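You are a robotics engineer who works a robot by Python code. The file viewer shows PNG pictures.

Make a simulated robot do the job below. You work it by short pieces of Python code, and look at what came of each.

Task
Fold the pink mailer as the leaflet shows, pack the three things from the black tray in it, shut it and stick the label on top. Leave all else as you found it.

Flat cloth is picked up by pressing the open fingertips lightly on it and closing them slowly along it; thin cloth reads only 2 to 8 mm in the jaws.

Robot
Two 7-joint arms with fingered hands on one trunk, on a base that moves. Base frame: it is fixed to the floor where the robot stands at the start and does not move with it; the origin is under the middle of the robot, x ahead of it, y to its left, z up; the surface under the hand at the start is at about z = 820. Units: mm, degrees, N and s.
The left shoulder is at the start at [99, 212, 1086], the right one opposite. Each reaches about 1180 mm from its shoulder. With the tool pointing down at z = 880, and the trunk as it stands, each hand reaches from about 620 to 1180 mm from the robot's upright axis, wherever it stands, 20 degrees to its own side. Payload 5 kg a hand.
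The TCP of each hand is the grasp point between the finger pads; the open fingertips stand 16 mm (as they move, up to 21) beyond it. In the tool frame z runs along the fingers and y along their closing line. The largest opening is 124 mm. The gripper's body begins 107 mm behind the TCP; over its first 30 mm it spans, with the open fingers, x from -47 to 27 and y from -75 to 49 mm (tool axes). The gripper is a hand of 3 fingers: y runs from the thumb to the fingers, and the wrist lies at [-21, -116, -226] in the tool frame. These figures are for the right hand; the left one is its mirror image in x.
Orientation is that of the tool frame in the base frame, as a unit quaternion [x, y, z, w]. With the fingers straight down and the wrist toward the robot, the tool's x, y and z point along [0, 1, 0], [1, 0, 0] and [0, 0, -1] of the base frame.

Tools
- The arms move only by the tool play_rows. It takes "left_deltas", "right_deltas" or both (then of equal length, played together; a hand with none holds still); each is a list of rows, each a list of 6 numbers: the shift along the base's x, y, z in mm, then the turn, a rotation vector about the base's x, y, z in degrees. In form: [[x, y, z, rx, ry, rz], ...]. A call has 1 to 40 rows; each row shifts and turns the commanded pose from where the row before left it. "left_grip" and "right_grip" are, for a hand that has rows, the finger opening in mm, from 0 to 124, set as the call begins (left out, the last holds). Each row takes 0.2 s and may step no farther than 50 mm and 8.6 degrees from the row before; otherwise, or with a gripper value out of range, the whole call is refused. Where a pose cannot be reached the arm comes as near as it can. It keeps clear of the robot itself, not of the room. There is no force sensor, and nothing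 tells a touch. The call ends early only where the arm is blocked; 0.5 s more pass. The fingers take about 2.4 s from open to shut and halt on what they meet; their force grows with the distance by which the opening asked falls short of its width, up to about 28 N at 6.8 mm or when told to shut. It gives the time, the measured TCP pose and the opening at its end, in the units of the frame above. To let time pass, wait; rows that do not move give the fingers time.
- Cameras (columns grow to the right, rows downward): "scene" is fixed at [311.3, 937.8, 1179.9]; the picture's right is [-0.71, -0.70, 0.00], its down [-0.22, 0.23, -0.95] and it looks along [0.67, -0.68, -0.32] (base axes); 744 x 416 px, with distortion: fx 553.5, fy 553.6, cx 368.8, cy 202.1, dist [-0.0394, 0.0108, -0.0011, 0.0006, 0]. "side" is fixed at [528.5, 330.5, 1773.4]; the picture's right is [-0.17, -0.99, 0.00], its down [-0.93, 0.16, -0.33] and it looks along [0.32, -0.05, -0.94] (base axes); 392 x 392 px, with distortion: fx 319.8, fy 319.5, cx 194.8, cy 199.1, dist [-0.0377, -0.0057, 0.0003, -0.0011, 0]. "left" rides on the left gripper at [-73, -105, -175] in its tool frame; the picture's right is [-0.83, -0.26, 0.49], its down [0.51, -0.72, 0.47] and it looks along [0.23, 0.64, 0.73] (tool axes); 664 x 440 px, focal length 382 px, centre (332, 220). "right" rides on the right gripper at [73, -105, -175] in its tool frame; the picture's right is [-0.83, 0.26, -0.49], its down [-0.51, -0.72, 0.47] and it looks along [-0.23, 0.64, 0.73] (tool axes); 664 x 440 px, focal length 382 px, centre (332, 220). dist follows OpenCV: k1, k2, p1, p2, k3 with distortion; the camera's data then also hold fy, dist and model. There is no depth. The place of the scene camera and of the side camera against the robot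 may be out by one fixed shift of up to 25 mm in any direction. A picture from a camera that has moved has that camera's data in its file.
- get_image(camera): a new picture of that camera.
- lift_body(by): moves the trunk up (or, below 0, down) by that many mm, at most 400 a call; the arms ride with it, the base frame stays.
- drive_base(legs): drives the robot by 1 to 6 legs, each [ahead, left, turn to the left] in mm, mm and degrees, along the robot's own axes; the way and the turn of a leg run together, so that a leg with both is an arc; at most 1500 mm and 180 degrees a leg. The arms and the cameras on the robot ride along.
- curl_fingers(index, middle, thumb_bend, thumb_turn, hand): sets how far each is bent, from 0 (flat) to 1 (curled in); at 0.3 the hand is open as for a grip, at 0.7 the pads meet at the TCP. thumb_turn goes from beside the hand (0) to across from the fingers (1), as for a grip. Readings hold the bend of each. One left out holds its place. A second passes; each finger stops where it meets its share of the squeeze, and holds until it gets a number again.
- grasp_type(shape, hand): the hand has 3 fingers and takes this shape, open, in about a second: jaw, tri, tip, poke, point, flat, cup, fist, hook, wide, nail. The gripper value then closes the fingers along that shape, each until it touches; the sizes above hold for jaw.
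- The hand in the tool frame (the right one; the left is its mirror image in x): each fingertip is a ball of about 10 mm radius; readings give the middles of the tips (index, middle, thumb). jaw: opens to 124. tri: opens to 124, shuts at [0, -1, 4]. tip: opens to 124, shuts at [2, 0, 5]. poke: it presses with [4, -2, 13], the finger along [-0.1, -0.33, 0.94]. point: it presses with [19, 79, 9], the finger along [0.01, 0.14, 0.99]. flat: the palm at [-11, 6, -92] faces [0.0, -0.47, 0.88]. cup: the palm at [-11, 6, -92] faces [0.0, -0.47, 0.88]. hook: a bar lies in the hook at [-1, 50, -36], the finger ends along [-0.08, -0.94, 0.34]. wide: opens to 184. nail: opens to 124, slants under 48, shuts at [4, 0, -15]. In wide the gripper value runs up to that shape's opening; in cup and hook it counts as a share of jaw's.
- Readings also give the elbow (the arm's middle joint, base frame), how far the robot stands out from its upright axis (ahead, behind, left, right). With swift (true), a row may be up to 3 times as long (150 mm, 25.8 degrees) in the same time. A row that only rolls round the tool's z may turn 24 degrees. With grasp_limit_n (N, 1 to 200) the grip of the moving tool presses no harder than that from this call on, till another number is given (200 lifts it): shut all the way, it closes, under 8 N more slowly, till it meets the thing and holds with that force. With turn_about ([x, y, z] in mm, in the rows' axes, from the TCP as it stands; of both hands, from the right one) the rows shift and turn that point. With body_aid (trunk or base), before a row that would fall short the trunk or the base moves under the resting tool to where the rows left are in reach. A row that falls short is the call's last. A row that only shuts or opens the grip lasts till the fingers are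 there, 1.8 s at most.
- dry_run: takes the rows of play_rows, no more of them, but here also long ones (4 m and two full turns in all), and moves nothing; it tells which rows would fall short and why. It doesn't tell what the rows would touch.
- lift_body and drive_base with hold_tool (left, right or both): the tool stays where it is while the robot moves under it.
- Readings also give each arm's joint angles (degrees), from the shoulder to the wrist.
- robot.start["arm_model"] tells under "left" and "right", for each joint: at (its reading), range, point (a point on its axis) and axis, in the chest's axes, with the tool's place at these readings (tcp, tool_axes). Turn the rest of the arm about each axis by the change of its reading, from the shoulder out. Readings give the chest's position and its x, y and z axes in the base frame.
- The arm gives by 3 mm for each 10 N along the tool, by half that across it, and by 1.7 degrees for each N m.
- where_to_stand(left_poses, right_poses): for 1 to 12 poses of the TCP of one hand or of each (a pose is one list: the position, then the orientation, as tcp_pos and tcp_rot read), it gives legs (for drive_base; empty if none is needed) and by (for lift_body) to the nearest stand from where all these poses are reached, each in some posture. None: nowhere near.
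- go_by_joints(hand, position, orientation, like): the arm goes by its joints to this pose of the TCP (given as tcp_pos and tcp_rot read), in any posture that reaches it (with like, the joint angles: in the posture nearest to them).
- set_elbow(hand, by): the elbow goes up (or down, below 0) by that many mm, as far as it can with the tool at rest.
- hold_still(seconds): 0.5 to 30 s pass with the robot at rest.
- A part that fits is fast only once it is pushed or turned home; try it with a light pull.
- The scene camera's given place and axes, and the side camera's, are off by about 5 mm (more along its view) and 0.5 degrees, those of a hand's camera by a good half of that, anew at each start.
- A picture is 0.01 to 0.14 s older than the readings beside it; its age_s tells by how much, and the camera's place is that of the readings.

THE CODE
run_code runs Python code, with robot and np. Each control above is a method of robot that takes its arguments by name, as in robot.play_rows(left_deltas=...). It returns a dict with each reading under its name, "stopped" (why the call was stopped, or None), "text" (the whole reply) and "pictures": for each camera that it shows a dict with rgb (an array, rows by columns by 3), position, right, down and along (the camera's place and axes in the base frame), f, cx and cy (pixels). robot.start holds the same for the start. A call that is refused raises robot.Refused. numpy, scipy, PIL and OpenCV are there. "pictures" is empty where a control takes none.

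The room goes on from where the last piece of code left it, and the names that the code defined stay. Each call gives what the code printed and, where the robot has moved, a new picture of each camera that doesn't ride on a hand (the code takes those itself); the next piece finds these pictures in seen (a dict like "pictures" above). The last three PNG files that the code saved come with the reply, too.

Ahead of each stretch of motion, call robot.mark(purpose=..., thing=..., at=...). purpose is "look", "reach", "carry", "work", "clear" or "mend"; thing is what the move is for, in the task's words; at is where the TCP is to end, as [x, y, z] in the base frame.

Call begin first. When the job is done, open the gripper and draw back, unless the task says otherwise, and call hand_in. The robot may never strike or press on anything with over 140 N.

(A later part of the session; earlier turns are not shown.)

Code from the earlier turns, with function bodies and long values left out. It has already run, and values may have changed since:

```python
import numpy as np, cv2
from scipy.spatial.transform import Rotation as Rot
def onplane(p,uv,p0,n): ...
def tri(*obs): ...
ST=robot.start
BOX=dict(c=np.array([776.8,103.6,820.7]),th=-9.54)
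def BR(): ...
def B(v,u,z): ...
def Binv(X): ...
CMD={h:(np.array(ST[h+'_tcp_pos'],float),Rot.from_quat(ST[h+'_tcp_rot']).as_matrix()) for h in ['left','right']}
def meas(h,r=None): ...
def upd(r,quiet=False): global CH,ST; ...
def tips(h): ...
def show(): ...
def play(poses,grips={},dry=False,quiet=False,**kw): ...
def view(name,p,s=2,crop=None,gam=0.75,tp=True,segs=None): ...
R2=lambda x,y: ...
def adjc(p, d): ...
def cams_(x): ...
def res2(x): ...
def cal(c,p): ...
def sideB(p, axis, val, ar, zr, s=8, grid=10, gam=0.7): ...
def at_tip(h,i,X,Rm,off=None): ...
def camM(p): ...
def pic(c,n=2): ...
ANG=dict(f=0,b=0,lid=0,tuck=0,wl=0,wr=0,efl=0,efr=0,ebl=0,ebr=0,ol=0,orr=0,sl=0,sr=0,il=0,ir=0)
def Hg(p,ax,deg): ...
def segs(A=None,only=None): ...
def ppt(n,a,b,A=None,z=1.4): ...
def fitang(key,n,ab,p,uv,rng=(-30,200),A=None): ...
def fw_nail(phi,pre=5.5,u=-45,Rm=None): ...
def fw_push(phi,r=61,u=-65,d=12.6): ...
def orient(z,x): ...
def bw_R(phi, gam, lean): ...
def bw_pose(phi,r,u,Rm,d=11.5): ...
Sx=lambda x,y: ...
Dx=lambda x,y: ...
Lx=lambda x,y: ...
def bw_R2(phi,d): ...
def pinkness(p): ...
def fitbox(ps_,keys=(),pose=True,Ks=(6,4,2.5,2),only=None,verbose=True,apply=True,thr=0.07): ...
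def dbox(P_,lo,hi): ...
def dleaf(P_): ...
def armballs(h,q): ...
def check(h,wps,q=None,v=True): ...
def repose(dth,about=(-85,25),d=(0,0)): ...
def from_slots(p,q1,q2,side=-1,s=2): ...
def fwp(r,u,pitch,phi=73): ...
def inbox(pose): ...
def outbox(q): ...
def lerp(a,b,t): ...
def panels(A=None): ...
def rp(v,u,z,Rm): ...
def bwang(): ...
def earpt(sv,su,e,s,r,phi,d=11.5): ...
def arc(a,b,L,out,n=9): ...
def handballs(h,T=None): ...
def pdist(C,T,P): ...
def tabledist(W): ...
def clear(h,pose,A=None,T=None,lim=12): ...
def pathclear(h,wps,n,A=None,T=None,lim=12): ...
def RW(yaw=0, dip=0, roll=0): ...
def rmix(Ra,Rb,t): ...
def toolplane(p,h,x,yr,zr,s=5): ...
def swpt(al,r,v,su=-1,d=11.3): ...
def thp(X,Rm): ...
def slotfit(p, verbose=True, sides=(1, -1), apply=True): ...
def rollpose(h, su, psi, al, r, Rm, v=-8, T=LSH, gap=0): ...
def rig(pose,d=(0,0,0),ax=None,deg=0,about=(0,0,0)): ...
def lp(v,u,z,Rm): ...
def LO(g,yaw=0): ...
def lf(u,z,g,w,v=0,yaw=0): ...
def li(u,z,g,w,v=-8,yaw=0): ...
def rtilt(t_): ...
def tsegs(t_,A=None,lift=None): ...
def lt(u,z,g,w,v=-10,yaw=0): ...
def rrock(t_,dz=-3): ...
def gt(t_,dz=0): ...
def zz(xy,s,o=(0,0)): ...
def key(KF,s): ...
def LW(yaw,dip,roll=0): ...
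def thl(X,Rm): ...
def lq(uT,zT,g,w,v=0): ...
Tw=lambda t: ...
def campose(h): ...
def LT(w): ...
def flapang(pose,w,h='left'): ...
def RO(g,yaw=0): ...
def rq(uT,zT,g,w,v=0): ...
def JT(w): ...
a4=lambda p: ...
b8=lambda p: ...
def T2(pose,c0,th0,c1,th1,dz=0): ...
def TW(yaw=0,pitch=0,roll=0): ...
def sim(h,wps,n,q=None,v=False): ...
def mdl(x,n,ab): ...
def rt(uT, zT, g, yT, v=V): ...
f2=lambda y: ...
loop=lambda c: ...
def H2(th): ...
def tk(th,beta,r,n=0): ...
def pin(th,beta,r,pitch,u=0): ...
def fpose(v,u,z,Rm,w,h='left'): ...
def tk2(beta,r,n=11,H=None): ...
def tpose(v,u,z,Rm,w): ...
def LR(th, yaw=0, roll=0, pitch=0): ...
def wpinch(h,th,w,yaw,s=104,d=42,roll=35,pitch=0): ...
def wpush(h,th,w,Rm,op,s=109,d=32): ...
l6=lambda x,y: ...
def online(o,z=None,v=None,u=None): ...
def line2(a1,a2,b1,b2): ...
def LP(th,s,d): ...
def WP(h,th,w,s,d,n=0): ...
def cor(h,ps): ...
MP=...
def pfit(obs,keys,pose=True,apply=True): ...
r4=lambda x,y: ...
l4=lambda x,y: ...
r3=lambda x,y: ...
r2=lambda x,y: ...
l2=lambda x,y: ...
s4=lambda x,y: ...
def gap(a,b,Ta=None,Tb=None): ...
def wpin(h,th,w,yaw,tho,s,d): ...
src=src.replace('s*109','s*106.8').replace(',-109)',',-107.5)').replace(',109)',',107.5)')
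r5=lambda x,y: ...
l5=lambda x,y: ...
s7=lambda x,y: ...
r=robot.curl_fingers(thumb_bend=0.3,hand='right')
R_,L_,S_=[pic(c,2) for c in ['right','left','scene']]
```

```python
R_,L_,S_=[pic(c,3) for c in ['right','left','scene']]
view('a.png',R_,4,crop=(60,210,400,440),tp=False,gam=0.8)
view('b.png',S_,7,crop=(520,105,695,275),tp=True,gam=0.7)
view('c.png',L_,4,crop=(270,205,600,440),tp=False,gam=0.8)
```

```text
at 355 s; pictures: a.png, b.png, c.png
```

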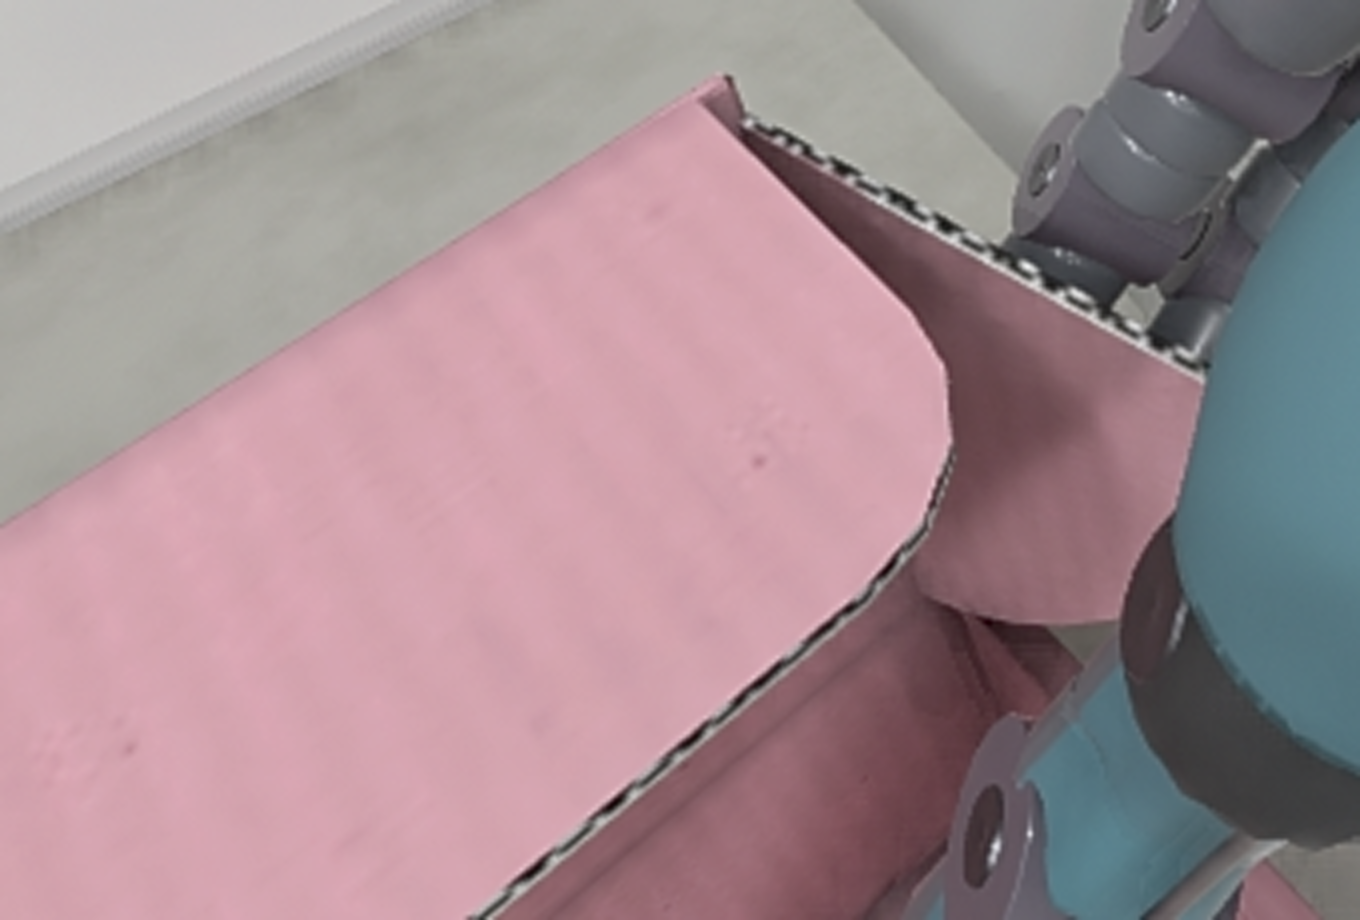

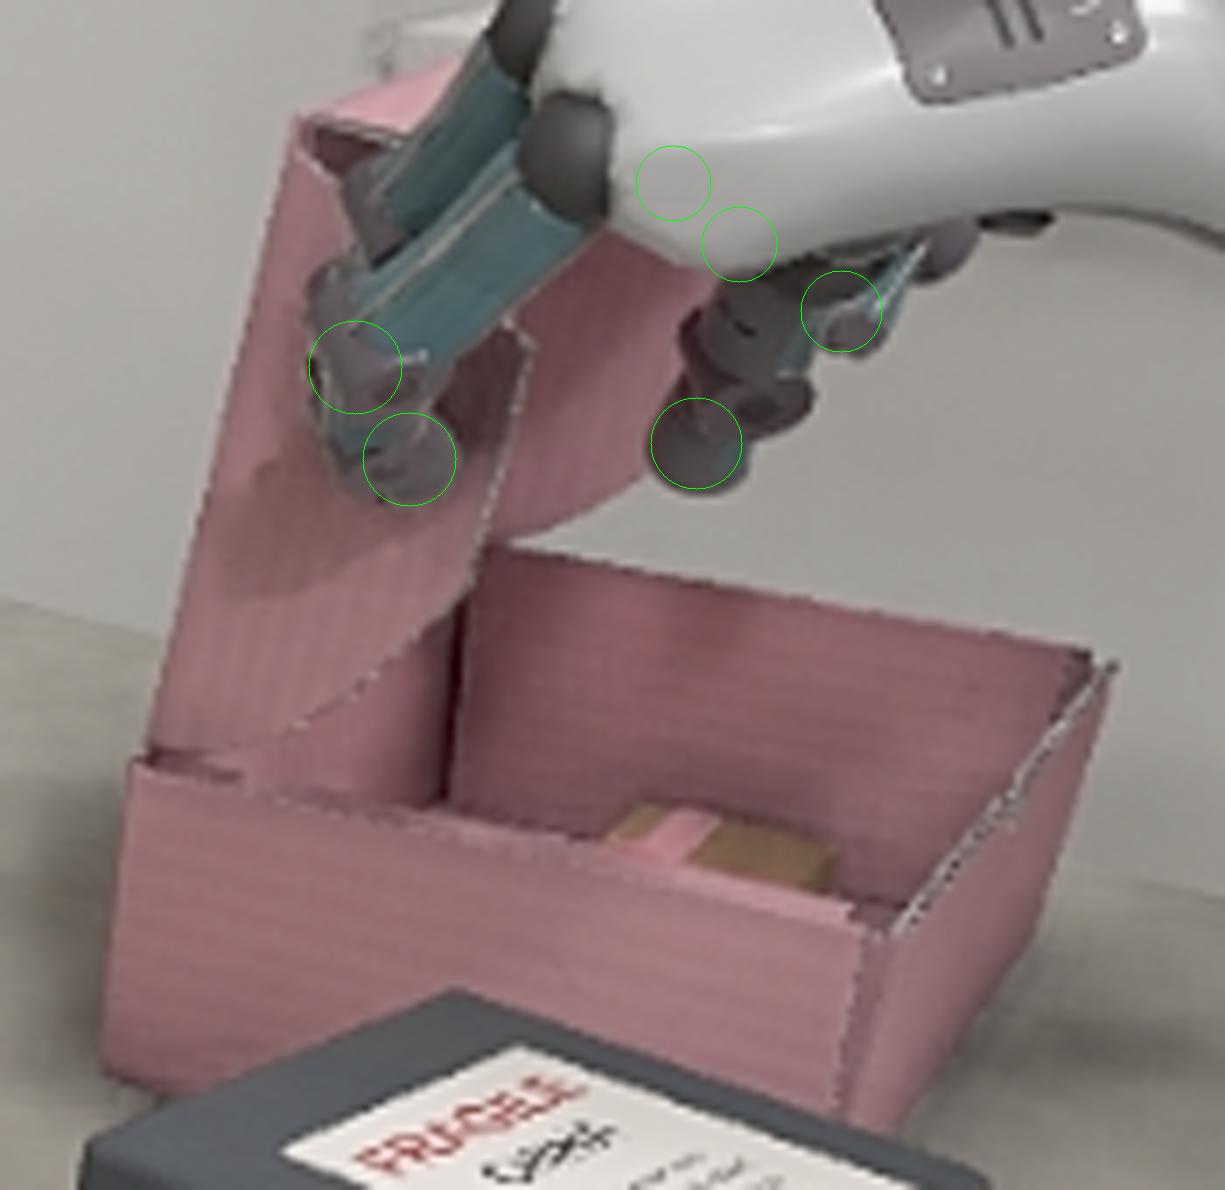

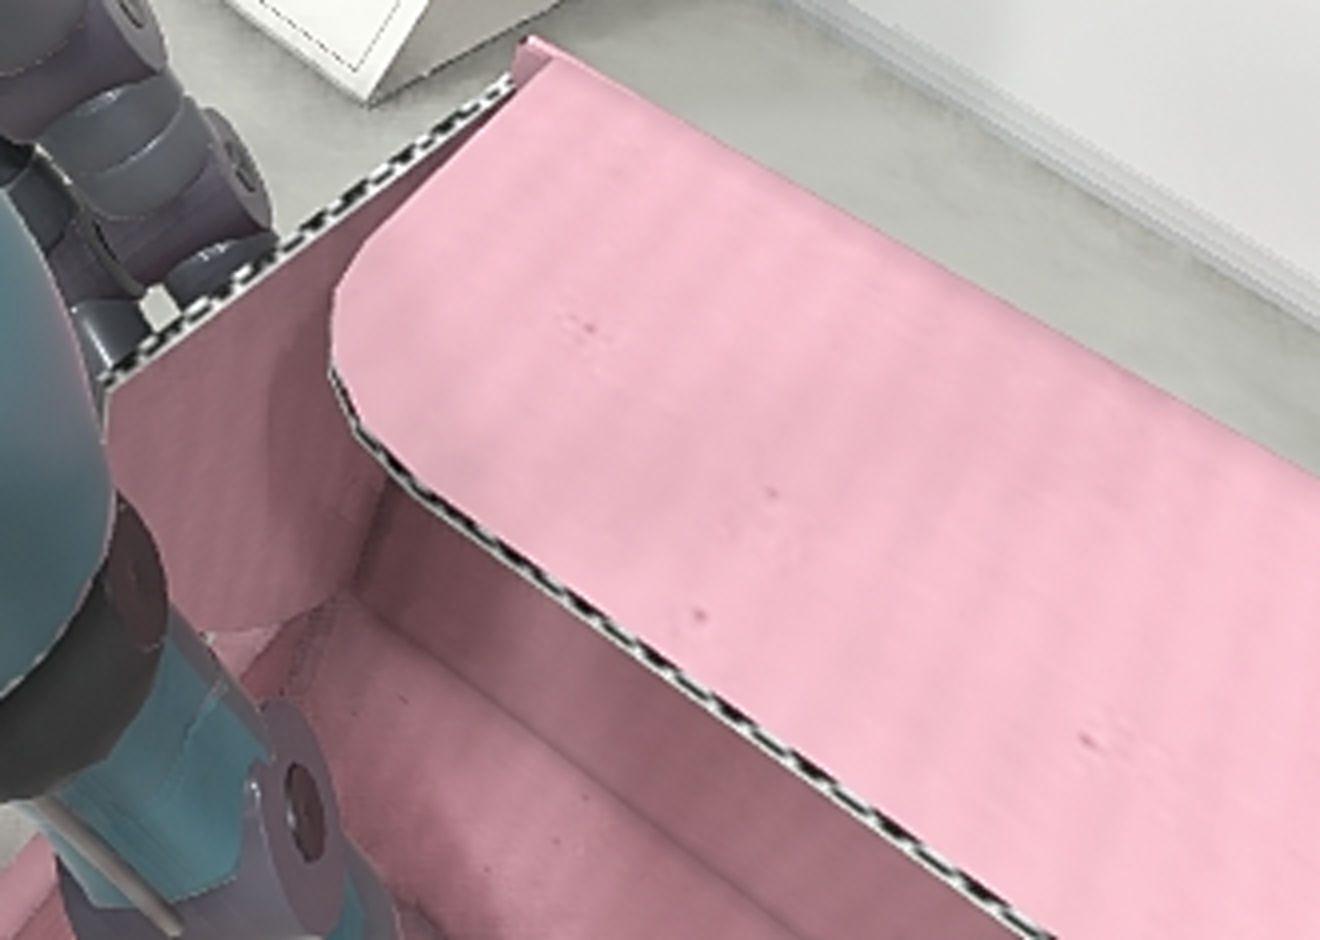

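```python
r4=lambda x,y:(R_,zz((x,y),4,(60,210))); l4=lambda x,y:(L_,zz((x,y),4,(270,205))); s7=lambda x,y:(S_,zz((x,y),7,(520,105)))
pfit([('lR',r4(726,80)),('hR',r4(930,597)),('lL',l4(528,42)),('hL',l4(352,590)),('lL',s7(298,122)),('LBb',s7(102,1068)),('LBt',s7(133,763)),('LFt',s7(862,930)),('fL',s7(895,935)),('fR',s7(1115,662)),('RFt',s7(1090,655)),('wL',s7(530,345)),('wL',l4(106,383)),('wR',r4(1208,372))],['lid','wl','wr','f'])
def lidc(X,th=None):
    th=90-ANG['lid'] if th is None else th; a=np.radians(th); p=Binv(X); dv=p[0]-77.8; dz=p[2]-76.5
    return np.array([-dv*np.cos(a)+dz*np.sin(a),p[1],-dv*np.sin(a)-dz*np.cos(a)])
X,e=tri(r4(130,748),l4(1087,740)); print('speck',Binv(X).round(1),lidc(X).round(1),e)
for nm,o,u in [('R side root',r4(697,100),-103.3),('R side',r4(905,303),-103.3),('L root',l4(553,57),103.3),('L side',l4(366,243),103.3)]:
    print(nm,lidc(onplane(o[0],o[1],B(0,u,0),BR()[:,1])).round(1))
print(BOX); show()
for h in ['left','right']: print(h,[lidc(t).round(1).tolist() for t in tips(h)])
```

```text
d [ 0.5  7.1 -0.6] {'lid': 6.2, 'wl': 75.3, 'wr': 68.6, 'f': 84.4} [('lR', [1.6, -3.1]), ('hR', [1.2, 0.9]), ('lL', [-0.4, -3.8]), ('hL', [-1.4, -1.1]), ('lL', [-1.2, -0.3]), ('LBb', [-0.2, 1.4]), ('LBt', [0.3, 1.4]), ('LFt', [-1.0, -0.9]), ('fL', [0.8, -1.3]), ('fR', [-0.1, -1.3]), ('RFt', [-1.0, -2.7]), ('wL', [1.3, 0.9]), ('wL', [0.3, -1.0]), ('wR', [2.3, 0.8])]
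speck [ 76.6  -2.3 162.8] [85.9 -2.3 -8.1] [12.047750599432616, 11.28962276822676]
R side root [ 138.3 -103.3   -8.7]
R side [ 138.8 -103.3   39. ]
L root [142.5 103.3  -3.4]
L side [142.2 103.3  43.6]
{'c': array([638.15,  42.11, 820.  ]), 'th': np.float64(6.5100050011314075)}
t 355.1
left box [ 22.7 123.1 175.4] err [-1.5  1.6 -0.7] [-0.1 -0.   0.4] w 66.8 tips [[36.0, 127.5, 178.1], [20.1, 134.9, 162.0], [-21.4, 70.8, 159.2]] elb [136.1, 309.3, 843.8] q [26.0, 13.0, -19.0, 134.0, -24.0, -88.0, 89.0]
right box [  24.9 -126.6  176.3] err [ 2.1 -1.7  0.3] [-0.1  0.1 -0.1] w 66.4 tips [[39.0, -127.1, 179.2], [22.9, -137.2, 163.4], [-17.6, -71.8, 162.8]] elb [221.0, -359.7, 885.3] q [38.0, 20.0, -32.0, 129.0, -14.0, -92.0, 96.0]
left [[105.5, 127.5, 30.7], [91.2, 134.9, 48.2], [92.9, 70.8, 89.7]]
right [[106.3, -127.1, 27.5], [92.3, -137.2, 45.2], [96.1, -71.8, 85.5]]
at 355 s; pictures: none, as the robot has not moved
```

```python
th=90-ANG['lid']; P0=LP(th,150.9,0); nrm=BR()@np.array([-np.cos(np.radians(th)),0,np.sin(np.radians(th))])
for nm,o in [('Rroot',r4(697,100)),('R1',r4(905,303)),('R2',r4(945,368)),('R3',r4(949,445)),('R4',r4(924,520)),('R5',r4(860,590)),('Rtip',r4(470,915)),('Rsp',r4(130,748)),('Rsp2',r4(759,461)),('Lroot',l4(553,57)),('L1',l4(366,243)),('L2',l4(336,290)),('L3',l4(334,360)),('L4',l4(364,422)),('L5',l4(420,480)),('Ltip',l4(1055,932)),('Lsp',l4(1087,740)),('Lsp2',l4(699,616)),('Lsp3',l4(589,329))]:
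    print(nm,lidc(onplane(o[0],o[1],B(P0[0],0,P0[1]),nrm)).round(1))
```

```text
Rroot [150.9 -99.7   4.3]
R1 [150.9 -99.8  47.5]
R2 [150.9 -97.9  57.1]
R3 [150.9 -92.7  64.4]
R4 [150.9 -86.1  69. ]
R5 [150.9 -77.6  70.4]
Rtip [150.9 -38.1  70.4]
Rsp [150.9 -20.8  35.6]
Rsp2 [150.9 -78.1  52.2]
Lroot [150.9 100.3   6.6]
L1 [150.9 100.2  51. ]
L2 [150.9  98.8  58.9]
L3 [150.9  93.5  66.8]
L4 [150.9  86.7  71. ]
L5 [150.9  78.7  72.7]
Ltip [150.9  15.   72.5]
Lsp [150.9  17.2  53.4]
Lsp2 [150.9  50.6  66.9]
Lsp3 [150.9  75.   43.7]
at 355 s; pictures: none, as the robot has not moved
```

```python
src=src.replace('302.8','300.8').replace('358.5','352').replace('369.5','368.5').replace('103.3','101.5').replace('92)','84)'); exec(src)
MP.update({'lR':lambda A:ppt('lid',300.8,-108,A),'lL':lambda A:ppt('lid',300.8,108,A),'tL':lambda A:ppt('tuck',368.5,79,A),'tR':lambda A:ppt('tuck',368.5,-79,A)})
ANG.update(tuck=91,wl=73,wr=71)
FT={h:np.array(ST[h+'_fingertips']) for h in ['left','right']}
ERR={h:meas(h)[0]-CMD[h][0] for h in FT}
def ipose(h,th,s,u,d,yaw,tho,roll=35):
    sg=1 if h=='left' else -1; Rm=LR(tho,sg*yaw,-sg*roll); P=LP(th,s,d)
    return (B(P[0],sg*u,P[1])-Rm@FT[h][0]-ERR[h],Rm)
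for h,yw,tho in [('left',53.1,78),('right',56.9,81)]:
    ps=ipose(h,th,*abs(lidc(tips(h)[0])),yw,tho); print(h,(ps[0]-CMD[h][0]).round(1),np.degrees(Rot.from_matrix(ps[1]@CMD[h][1].T).magnitude()).round(1))
plan=[(76,33,84),(68,30,87),(60,28,90),(52,28,94),(44,28,98),(37,29,101),(31,30,104),(23,30,110)]
for h in FT:
    wp=[]
    for t,yw,tho in plan:
        ps=ipose(h,t,106,114.5,26,yw,tho); wp.append(ps); pm=(ps[0]+ERR[h],ps[1]); T=pm[0]+FT[h]@pm[1].T
        c=clear(h,pm,{'lid':90-t,'wl':95,'wr':95},None,14)
        print(h,t,'th',lidc(T[2],t).round(),Binv(T[2]).round(),'md',Binv(T[1]).round(),c)
    check(h,wp[::2]+wp[-1:])
```

```text
left [-0.   0.1  0. ] 0.2
right [ 0. -0. -0.] 0.2
left 76 th [110.  82. 102.] [-48.  82. 159.] md [ 13. 128. 159.] {'wl': ('ix8', -1)}
left 68 th [125.  86. 101.] [-63.  86. 155.] md [  0. 129. 152.] {'lid': ('ix7', 14), 'wl': ('ix8', -1)}
left 60 th [140.  89.  97.] [-76.  89. 149.] md [-12. 129. 143.] {'lid': ('ix7', 12), 'wl': ('ix8', -1)}
left 52 th [154.  89.  89.] [-87.  89. 143.] md [-23. 129. 133.] {'lid': ('ix7', 12), 'tuck': ('th8', 12), 'wl': ('ix8', -1)}
left 44 th [166.  89.  77.] [-95.  89. 136.] md [-32. 129. 121.] {'lid': ('ix7', 11), 'tuck': ('th8', 12), 'wl': ('ix8', -1)}
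left 37 th [173.  88.  66.] [-100.   88.  128.] md [-39. 129. 110.] {'lid': ('ix7', 11), 'wl': ('ix8', -1)}
left 31 th [178.  86.  55.] [-103.   86.  122.] md [-43. 129. 100.] {'lid': ('ix7', 11), 'wl': ('ix8', -1)}
left 23 th [183.  86.  36.] [-105.   86.  115.] md [-48. 129.  87.] {'lid': ('ix7', 11), 'wl': ('ix8', -1), 'efl': ('md8', 7), 'ol': ('md8', 4), 'il': ('ix8', 6)}
[ 14. 114. 172.] [ 29.  22. -15. 135.   1. -85.  76.] err 0.0 elb [150. 384. 869.] {}
[-10. 115. 156.] [ 28.  24. -13. 136.  10. -88.  74.] err 0.0 elb [145. 400. 874.] {}
[-29. 115. 134.] [ 29.  24. -13. 135.  14. -95.  74.] err 0.0 elb [150. 397. 874.] {}
[-39. 114. 113.] [  29.   23.  -14.  133.   15. -100.   76.] err 0.0 elb [154. 388. 871.] {}
[-42. 114. 100.] [  31.   22.  -13.  131.   18. -105.   76.] err 0.0 elb [167. 381. 872.] {}
right 76 th [109. -88. 102.] [-48. -88. 158.] md [  16. -131.  159.] {'wr': ('ix8', -1)}
right 68 th [124. -92. 101.] [-63. -92. 153.] md [   3. -132.  151.] {'wr': ('ix8', -1)}
right 60 th [138. -94.  97.] [-76. -94. 148.] md [  -9. -132.  142.] {'lid': ('ix7', 13), 'wr': ('ix8', -1)}
right 52 th [153. -94.  89.] [-86. -94. 142.] md [ -20. -132.  132.] {'lid': ('ix7', 12), 'tuck': ('th8', 14), 'wr': ('ix8', -1)}
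right 44 th [165. -94.  78.] [-95. -94. 135.] md [ -29. -132.  120.] {'lid': ('ix7', 11), 'tuck': ('th8', 13), 'wr': ('ix8', -1)}
right 37 th [172. -93.  67.] [-100.  -93.  127.] md [ -36. -132.  109.] {'lid': ('ix7', 11), 'wr': ('ix8', -1)}
right 31 th [178. -92.  56.] [-103.  -92.  120.] md [ -41. -132.   99.] {'lid': ('ix7', 11), 'wr': ('ix8', -1)}
right 23 th [183. -92.  38.] [-105.  -92.  113.] md [ -46. -132.   86.] {'lid': ('ix7', 11), 'wr': ('ix8', -1), 'efr': ('md8', 9), 'or': ('md8', 5), 'ir': ('ix8', 6)}
[  12. -118.  171.] [ 40.  31. -30. 130.  11. -79.  83.] err 0.0 elb [ 221. -439.  919.] {}
[ -13. -119.  154.] [ 40.  33. -29. 130.  20. -81.  79.] err 0.0 elb [ 218. -458.  930.] {}
[ -31. -119.  132.] [ 41.  33. -29. 129.  25. -87.  80.] err 0.0 elb [ 223. -457.  931.] {}
[ -41. -119.  111.] [ 41.  32. -30. 127.  26. -92.  81.] err 0.0 elb [ 228. -449.  928.] {}
[ -45. -119.   98.] [ 43.  31. -30. 125.  30. -96.  81.] err 0.0 elb [ 240. -442.  929.] {}
at 355 s; pictures: none, as the robot has not moved
```

```python
P2={}
for h,(u0,d0,y0,t0) in {'left':(127.5,30.7,53.1,78),'right':(127.1,27.5,56.9,81)}.items():
    d1=d0-3.5
    P2[h]=[ipose(h,83.8+(76-83.8)*g,106,u0+(114-u0)*f,d0+(d1-d0)*g,y0+(33-y0)*g,t0+(84-t0)*g) for f,g in [(.3,.18),(.62,.46),(.88,.76),(1,1)]]
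robot.mark(purpose='work',thing='wings of the pink mailer lid',at=P2['left'][-1][0].tolist())
play(P2)
ANG.update(lid=14,wl=94,wr=94)
for h in FT: print(h,[lidc(t).round(1).tolist() for t in tips(h)],ST[h+'_fingertips'])
R_,L_,S_=[pic(c,3) for c in ['right','left','scene']]
view('a.png',R_,3,crop=(0,180,440,440),segs=segs()); view('c.png',L_,3,crop=(224,180,664,440),segs=segs()); view('b.png',S_,7,crop=(520,105,695,275),tp=True,gam=0.7,segs=segs(only=['lid','wl','ol','f']))
```

```text
t 356.4
left box [ 12.6 112.7 170.6] err [-0.5 -0.3 -1.6] [ 0.3 -0.  -0.1] w 67.1 tips [[27.1, 111.1, 170.7], [13.1, 125.6, 158.0], [-48.3, 80.1, 157.5]] elb [148.5, 384.7, 868.3] q [28.0, 22.0, -15.0, 135.0, 1.0, -85.0, 76.0]
right box [  15.  -120.3  171. ] err [ 1.4 -2.6 -0.2] [ 0. -0. -0.] w 66.7 tips [[28.3, -114.9, 173.1], [16.1, -132.2, 159.3], [-46.4, -88.0, 157.7]] elb [220.3, -438.3, 923.1] q [40.0, 30.0, -29.0, 129.0, 11.0, -79.0, 82.0]
left [[103.7, 111.1, 26.4], [94.7, 125.6, 43.1], [109.1, 80.1, 102.7]] [[-6.7, 11.3, 6.4], [16.5, 6.3, 3.9], [8.8, -69.7, 1.7]]
right [[105.7, -114.9, 24.7], [95.3, -132.2, 39.8], [108.8, -88.0, 100.9]] [[10.1, 8.3, 6.2], [-15.0, 6.4, 3.8], [-9.6, -70.0, 1.6]]
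at 356 s; pictures: scene, side, a.png, c.png, b.png
```

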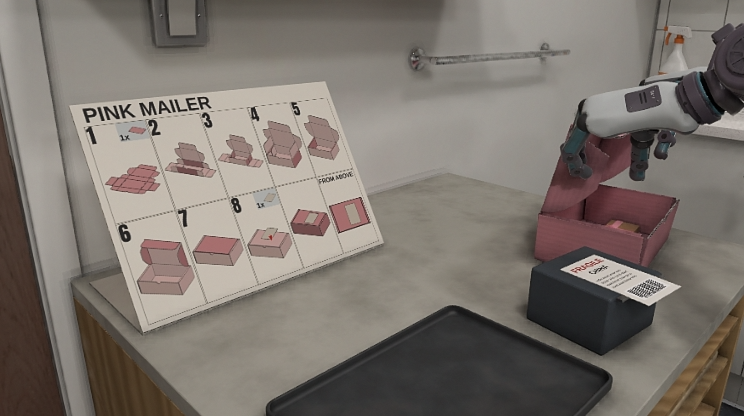

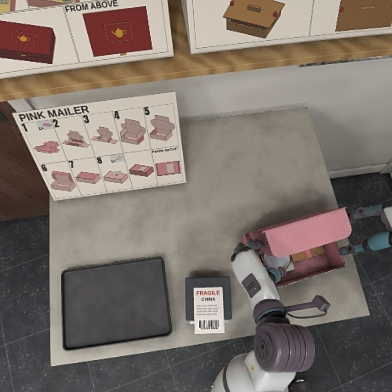

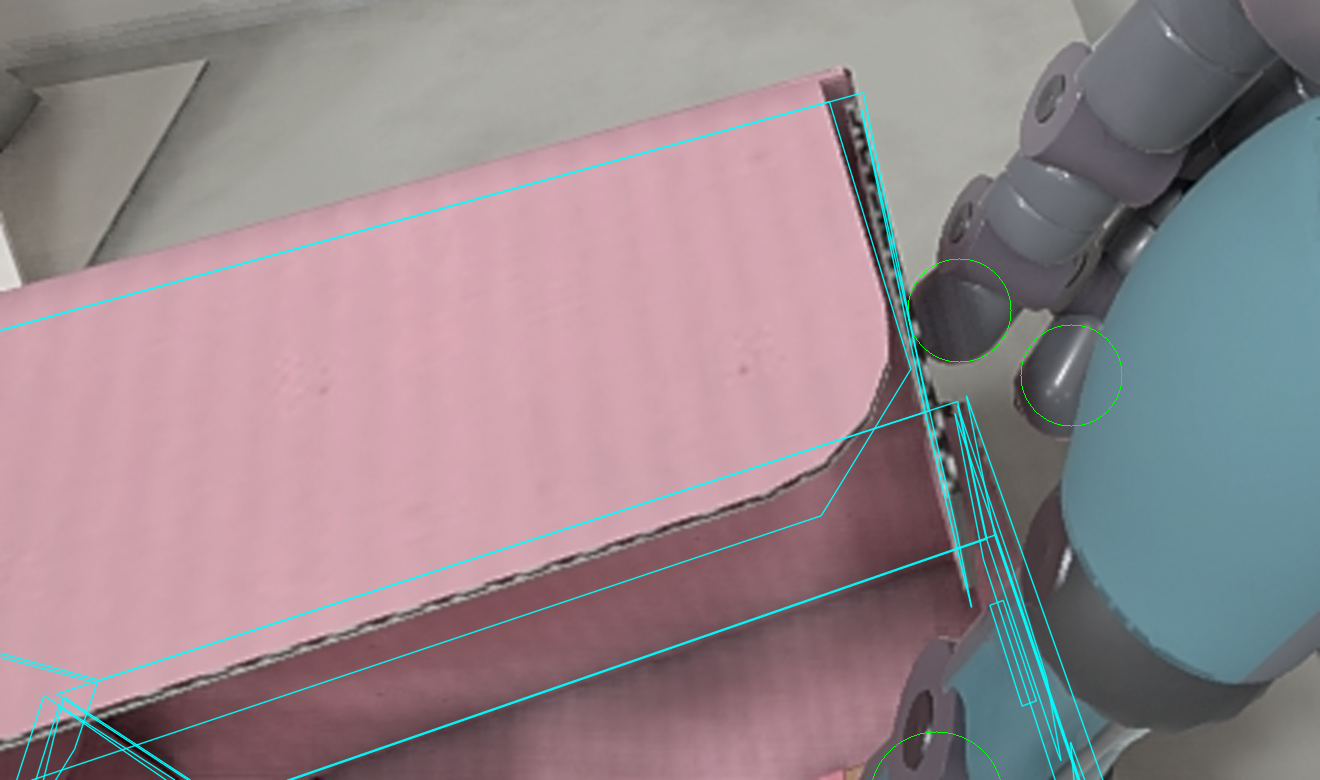

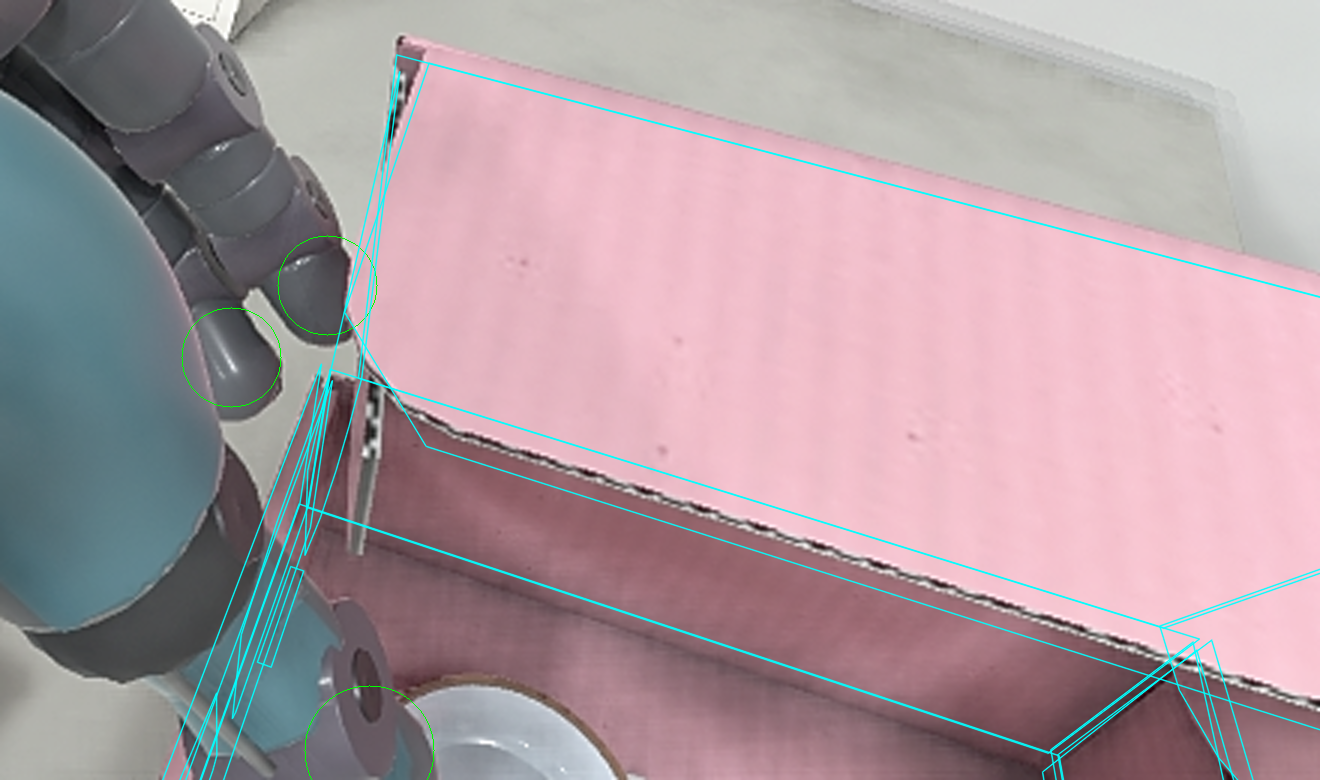

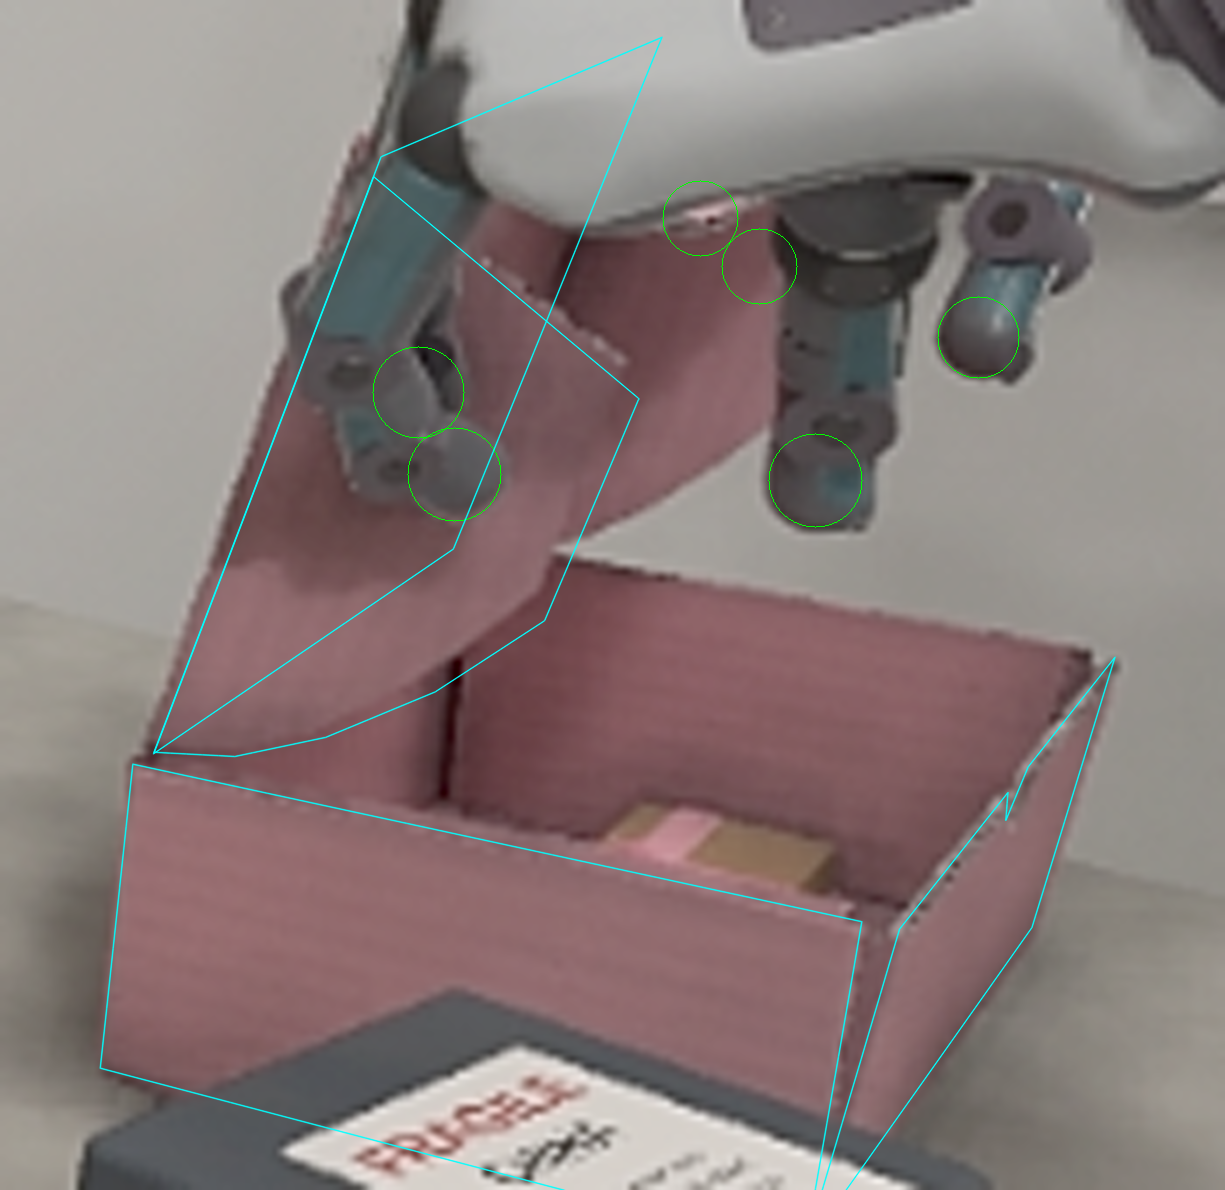

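```python
r3=lambda x,y:(R_,zz((x,y),3,(0,180))); l3=lambda x,y:(L_,zz((x,y),3,(224,180))); s7=lambda x,y:(S_,zz((x,y),7,(520,105)))
pfit([('lR',r3(846,72)),('lL',l3(402,41)),('wL',l3(370,450)),('wR',r3(952,490)),('wL',s7(626,362)),('tL',l3(458,434)),('tR',r3(770,496))],['lid','wl','wr','tuck'],pose=False)
FT={h:np.array(ST[h+'_fingertips']) for h in ['left','right']}; ERR={h:meas(h)[0]-CMD[h][0] for h in FT}
IX={h:abs(lidc(tips(h)[0])) for h in FT}; print(IX)
th0=90-ANG['lid']
plan=[(74,32,32,85),(67,30,30,88),(59,28,28,91),(51,28,27,94),(43,29,26,98),(36.5,33,25,101),(32,37,25,103),(29.5,40,25,104)]
P3={}
for h in FT:
    s0,u0,d0=IX[h]; P3[h]=[]
    for k,(t,yl,yr,tho) in enumerate(plan):
        u=u0+((113.2 if h=='left' else 114.9)-u0)*min(1,(k+1)/2)
        ps=ipose(h,t,s0,u,d0,yl if h=='left' else yr,tho); P3[h].append(ps); pm=(ps[0]+ERR[h],ps[1]); T=pm[0]+FT[h]@pm[1].T
        print(h,t,'th',lidc(T[2],t).round(),'ix',Binv(T[0]).round(),{k:v for k,v in clear(h,pm,{'lid':90-t,'wl':95,'wr':95},None,13).items() if k[0]!='w'})
    check(h,P3[h][-1:])
play(P3,dry=True)
```

```text
d [-0.  0.  0.] {'lid': 11.8, 'wl': 102.1, 'wr': 93.1, 'tuck': 97.2} [('lR', [2.0, -0.9]), ('lL', [-0.0, -1.8]), ('wL', [0.3, -0.2]), ('wR', [0.2, 0.9]), ('wL', [0.5, 1.4]), ('tL', [1.0, -0.6]), ('tR', [1.7, 0.1])]
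{'left': array([102.58, 111.14,  30.36]), 'right': array([104.7 , 114.89,  28.76])}
left 74 th [112.  82. 107.] ix [ 20. 112. 167.] {}
left 67 th [126.  86. 105.] ix [ 10. 113. 159.] {}
left 59 th [140.  89. 100.] ix [ -1. 113. 149.] {}
left 51 th [153.  89.  91.] ix [-10. 113. 137.] {}
left 43 th [164.  87.  79.] ix [-18. 113. 124.] {}
left 36.5 th [169.  82.  68.] ix [-23. 113. 113.] {}
left 32 th [171.  77.  59.] ix [-25. 113. 105.] {'ol': ('md8', 11)}
left 29.5 th [171.  73.  54.] ix [-26. 113. 101.] {'efl': ('md8', 11), 'ol': ('md8', 7), 'il': ('md8', 10)}
[-40. 113. 107.] [  29.   18.  -16.  134.    3. -105.   79.] err 0.0 elb [153. 348. 857.] {}
right 74 th [112. -89. 105.] ix [  21. -115.  169.] {}
right 67 th [125. -92. 104.] ix [  10. -115.  162.] {}
right 59 th [140. -95.  99.] ix [  -1. -115.  151.] {}
right 51 th [153. -96.  91.] ix [ -10. -115.  140.] {}
right 43 th [165. -97.  80.] ix [ -18. -115.  127.] {}
right 36.5 th [173. -99.  70.] ix [ -23. -115.  116.] {}
right 32 th [177. -99.  62.] ix [ -26. -115.  108.] {'lid': ('ix7', 13)}
right 29.5 th [179. -99.  57.] ix [ -27. -115.  103.] {'lid': ('ix7', 13), 'or': ('md8', 12)}
[ -41. -120.  106.] [ 40.  33. -29. 126.  31. -88.  77.] err 0.0 elb [ 222. -458.  931.] {}
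every row is in reach
left fingertips at the last pose, as now bent (base frame): [[600.0, 151.0, 922.0], [580.0, 161.0, 914.0], [534.0, 103.0, 933.0]]
right fingertips at the last pose, as now bent (base frame): [[625.0, -75.0, 923.0], [612.0, -95.0, 914.0], [545.0, -67.0, 935.0]]
at 356 s; pictures: scene, side
```

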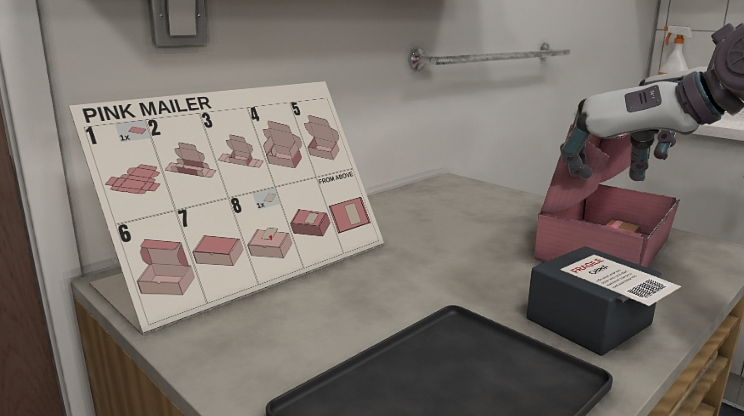

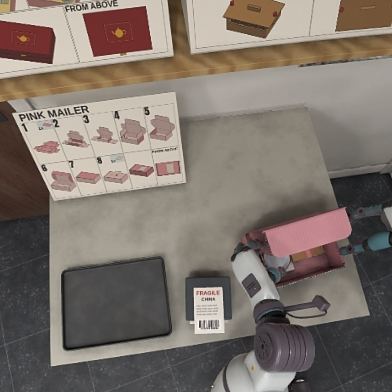

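```python
robot.mark(purpose='work',thing='lid of the pink mailer',at=P3['left'][-1][0].tolist())
play(P3)
ANG.update(lid=60,wl=96,wr=94)
for h in FT: print(h,[lidc(t).round(1).tolist() for t in tips(h)],ST[h+'_fingertips'])
R_,L_,S_=[pic(c,3) for c in ['right','left','scene']]
view('a.png',R_,3,crop=(0,180,440,440),segs=segs(only=['lid','tuck','f','or'])); view('c.png',L_,3,crop=(224,180,664,440),segs=segs(only=['lid','tuck','f','ol'])); view('b.png',S_,7,crop=(520,115,695,285),tp=True,gam=0.7,segs=segs(only=['lid','tuck','ol','f']))
```

```text
t 358.5
left box [-38.5 112.4 107.1] err [ 1.3 -0.9  0.1] [-0.  -0.2  0.2] w 66.1 tips [[-25.8, 111.5, 104.1], [-43.9, 125.0, 95.4], [-97.0, 71.5, 114.3]] elb [153.8, 359.2, 863.2] q [29.0, 19.0, -17.0, 133.0, 3.0, -105.0, 82.0]
right box [ -40.2 -120.6  104.2] err [ 1.1 -1.1 -1.3] [ 0.1 -0.1 -0. ] w 66.4 tips [[-28.6, -114.1, 101.1], [-41.5, -132.5, 92.4], [-107.0, -96.7, 114.8]] elb [223.8, -460.7, 935.3] q [41.0, 34.0, -29.0, 126.0, 31.0, -87.0, 77.0]
left [[103.6, 111.5, 27.9], [114.8, 125.0, 44.5], [170.3, 71.5, 54.6]] [[-7.5, 9.3, 5.1], [16.5, 6.3, 3.9], [9.4, -71.1, 2.0]]
right [[104.4, -114.1, 31.9], [111.3, -132.5, 45.8], [179.2, -96.7, 59.2]] [[8.9, 8.1, 6.5], [-15.0, 6.4, 3.8], [-8.9, -71.2, 0.8]]
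at 358 s; pictures: scene, side, a.png, c.png, b.png
```

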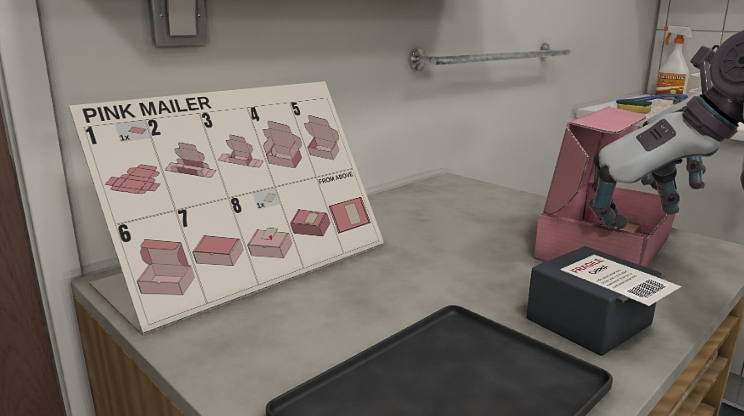

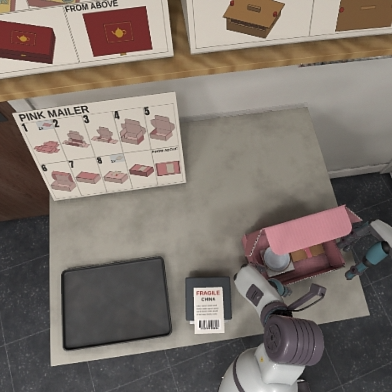

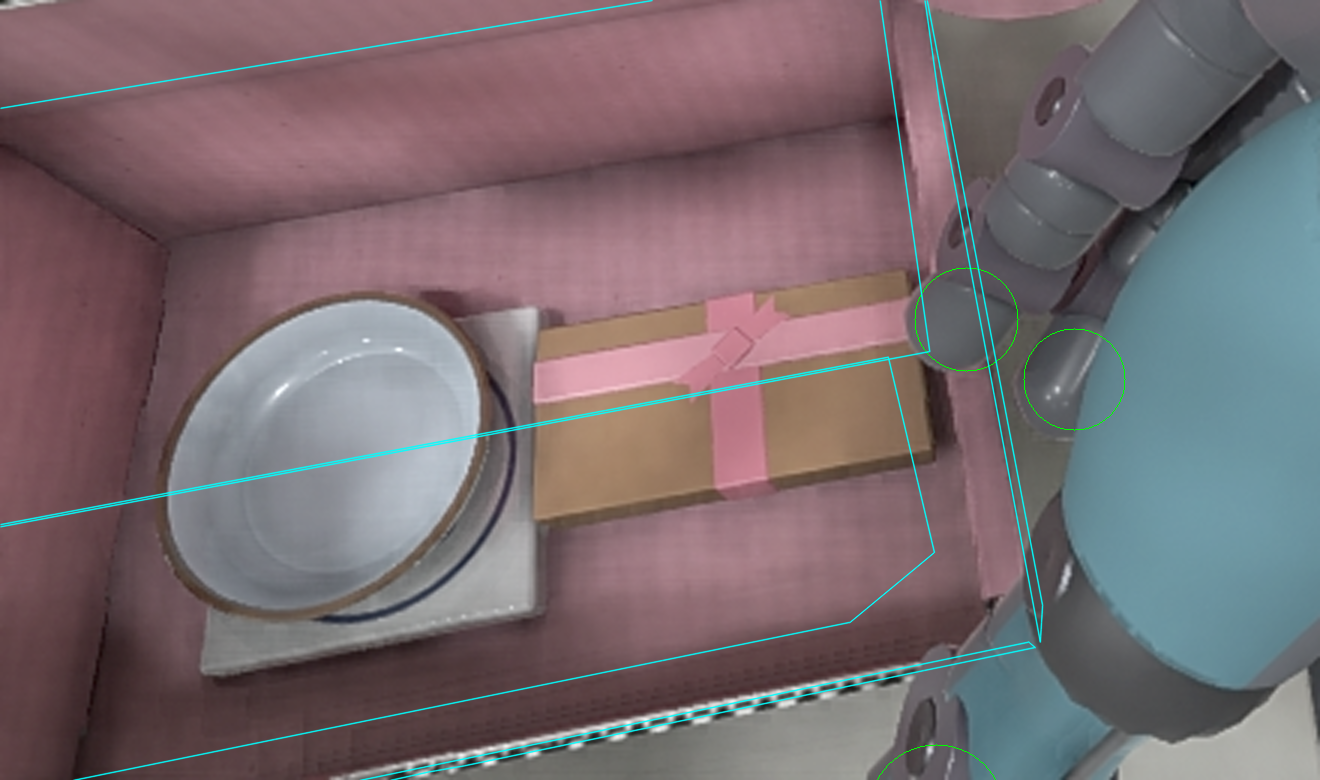

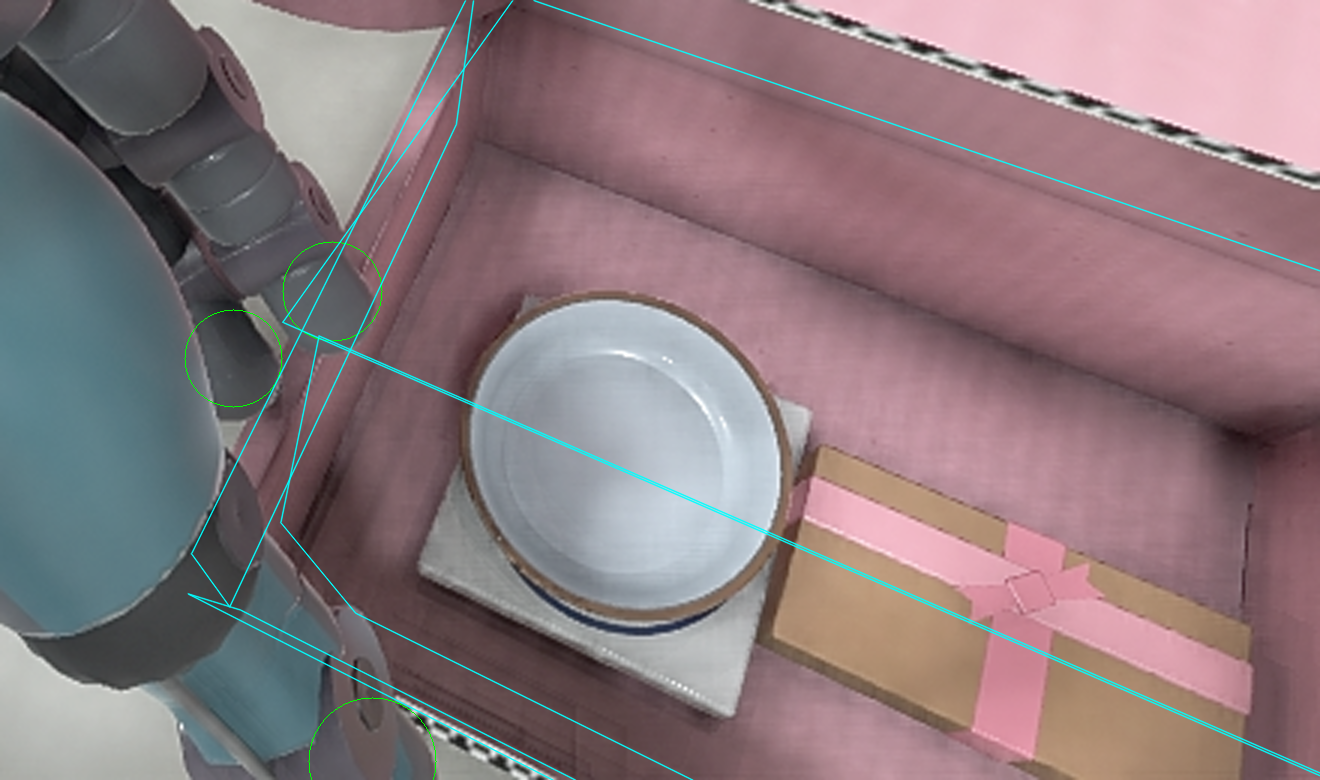

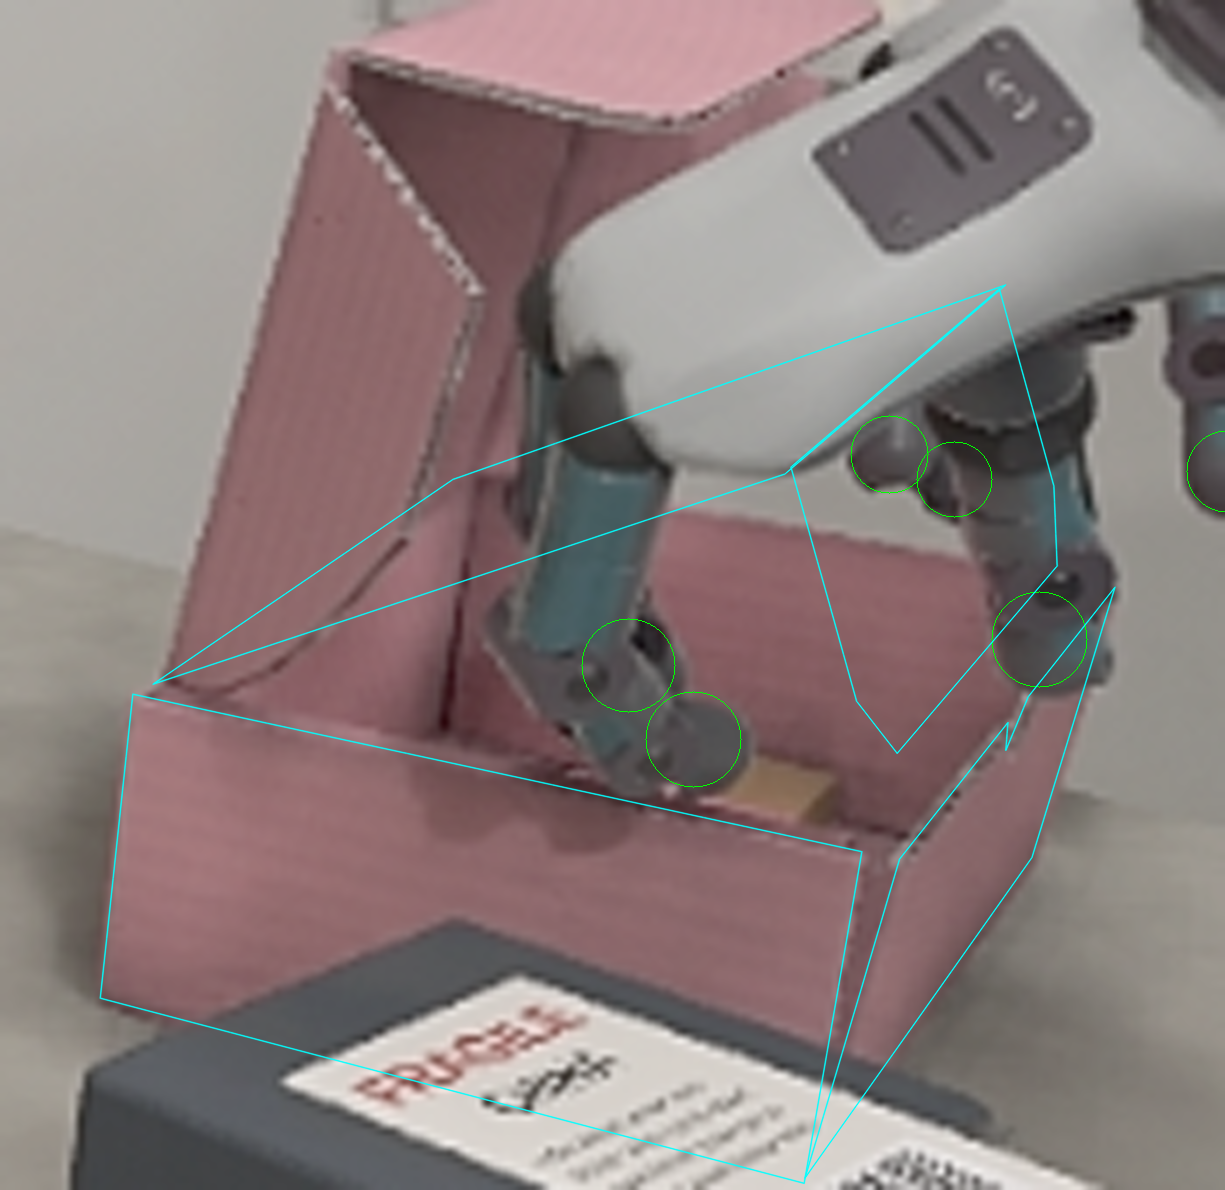

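```python
s7=lambda x,y:(S_,zz((x,y),7,(520,115)))
ANG.update(lid=8,wl=50,wr=50,tuck=95)
D_=pic('side',4)
pfit([('lL',s7(335,55)),('wL',s7(480,292)),('tL',s7(690,122))],['lid','wl','tuck'],pose=False)
ANG['wr']=ANG['wl']-3
x=fitbox([D_,R_,L_],keys=['lid','tuck','wr','wl'],only=['wr','wl','tuck'],pose=False,Ks=(4,3,2),apply=False)
view('a.png',R_,2,segs=segs()); view('c.png',L_,2,segs=segs()); view('b.png',D_,6,crop=(220,180,392,320),segs=segs(only=['lid','tuck','wr','wl','f','b']))
```

```text
d [-0. -0.  0.] {'lid': 9.7, 'wl': 53.8, 'tuck': 86.2} [('lL', [-1.0, 3.2]), ('wL', [-0.1, 4.0]), ('tL', [-0.6, -0.2])]
fit d [-0.   -0.   -0.82] {'lid': 7.8, 'tuck': 60.8, 'wr': 52.0, 'wl': 53.2} n 162 med 0.65
at 358 s; pictures: a.png, c.png, b.png
```

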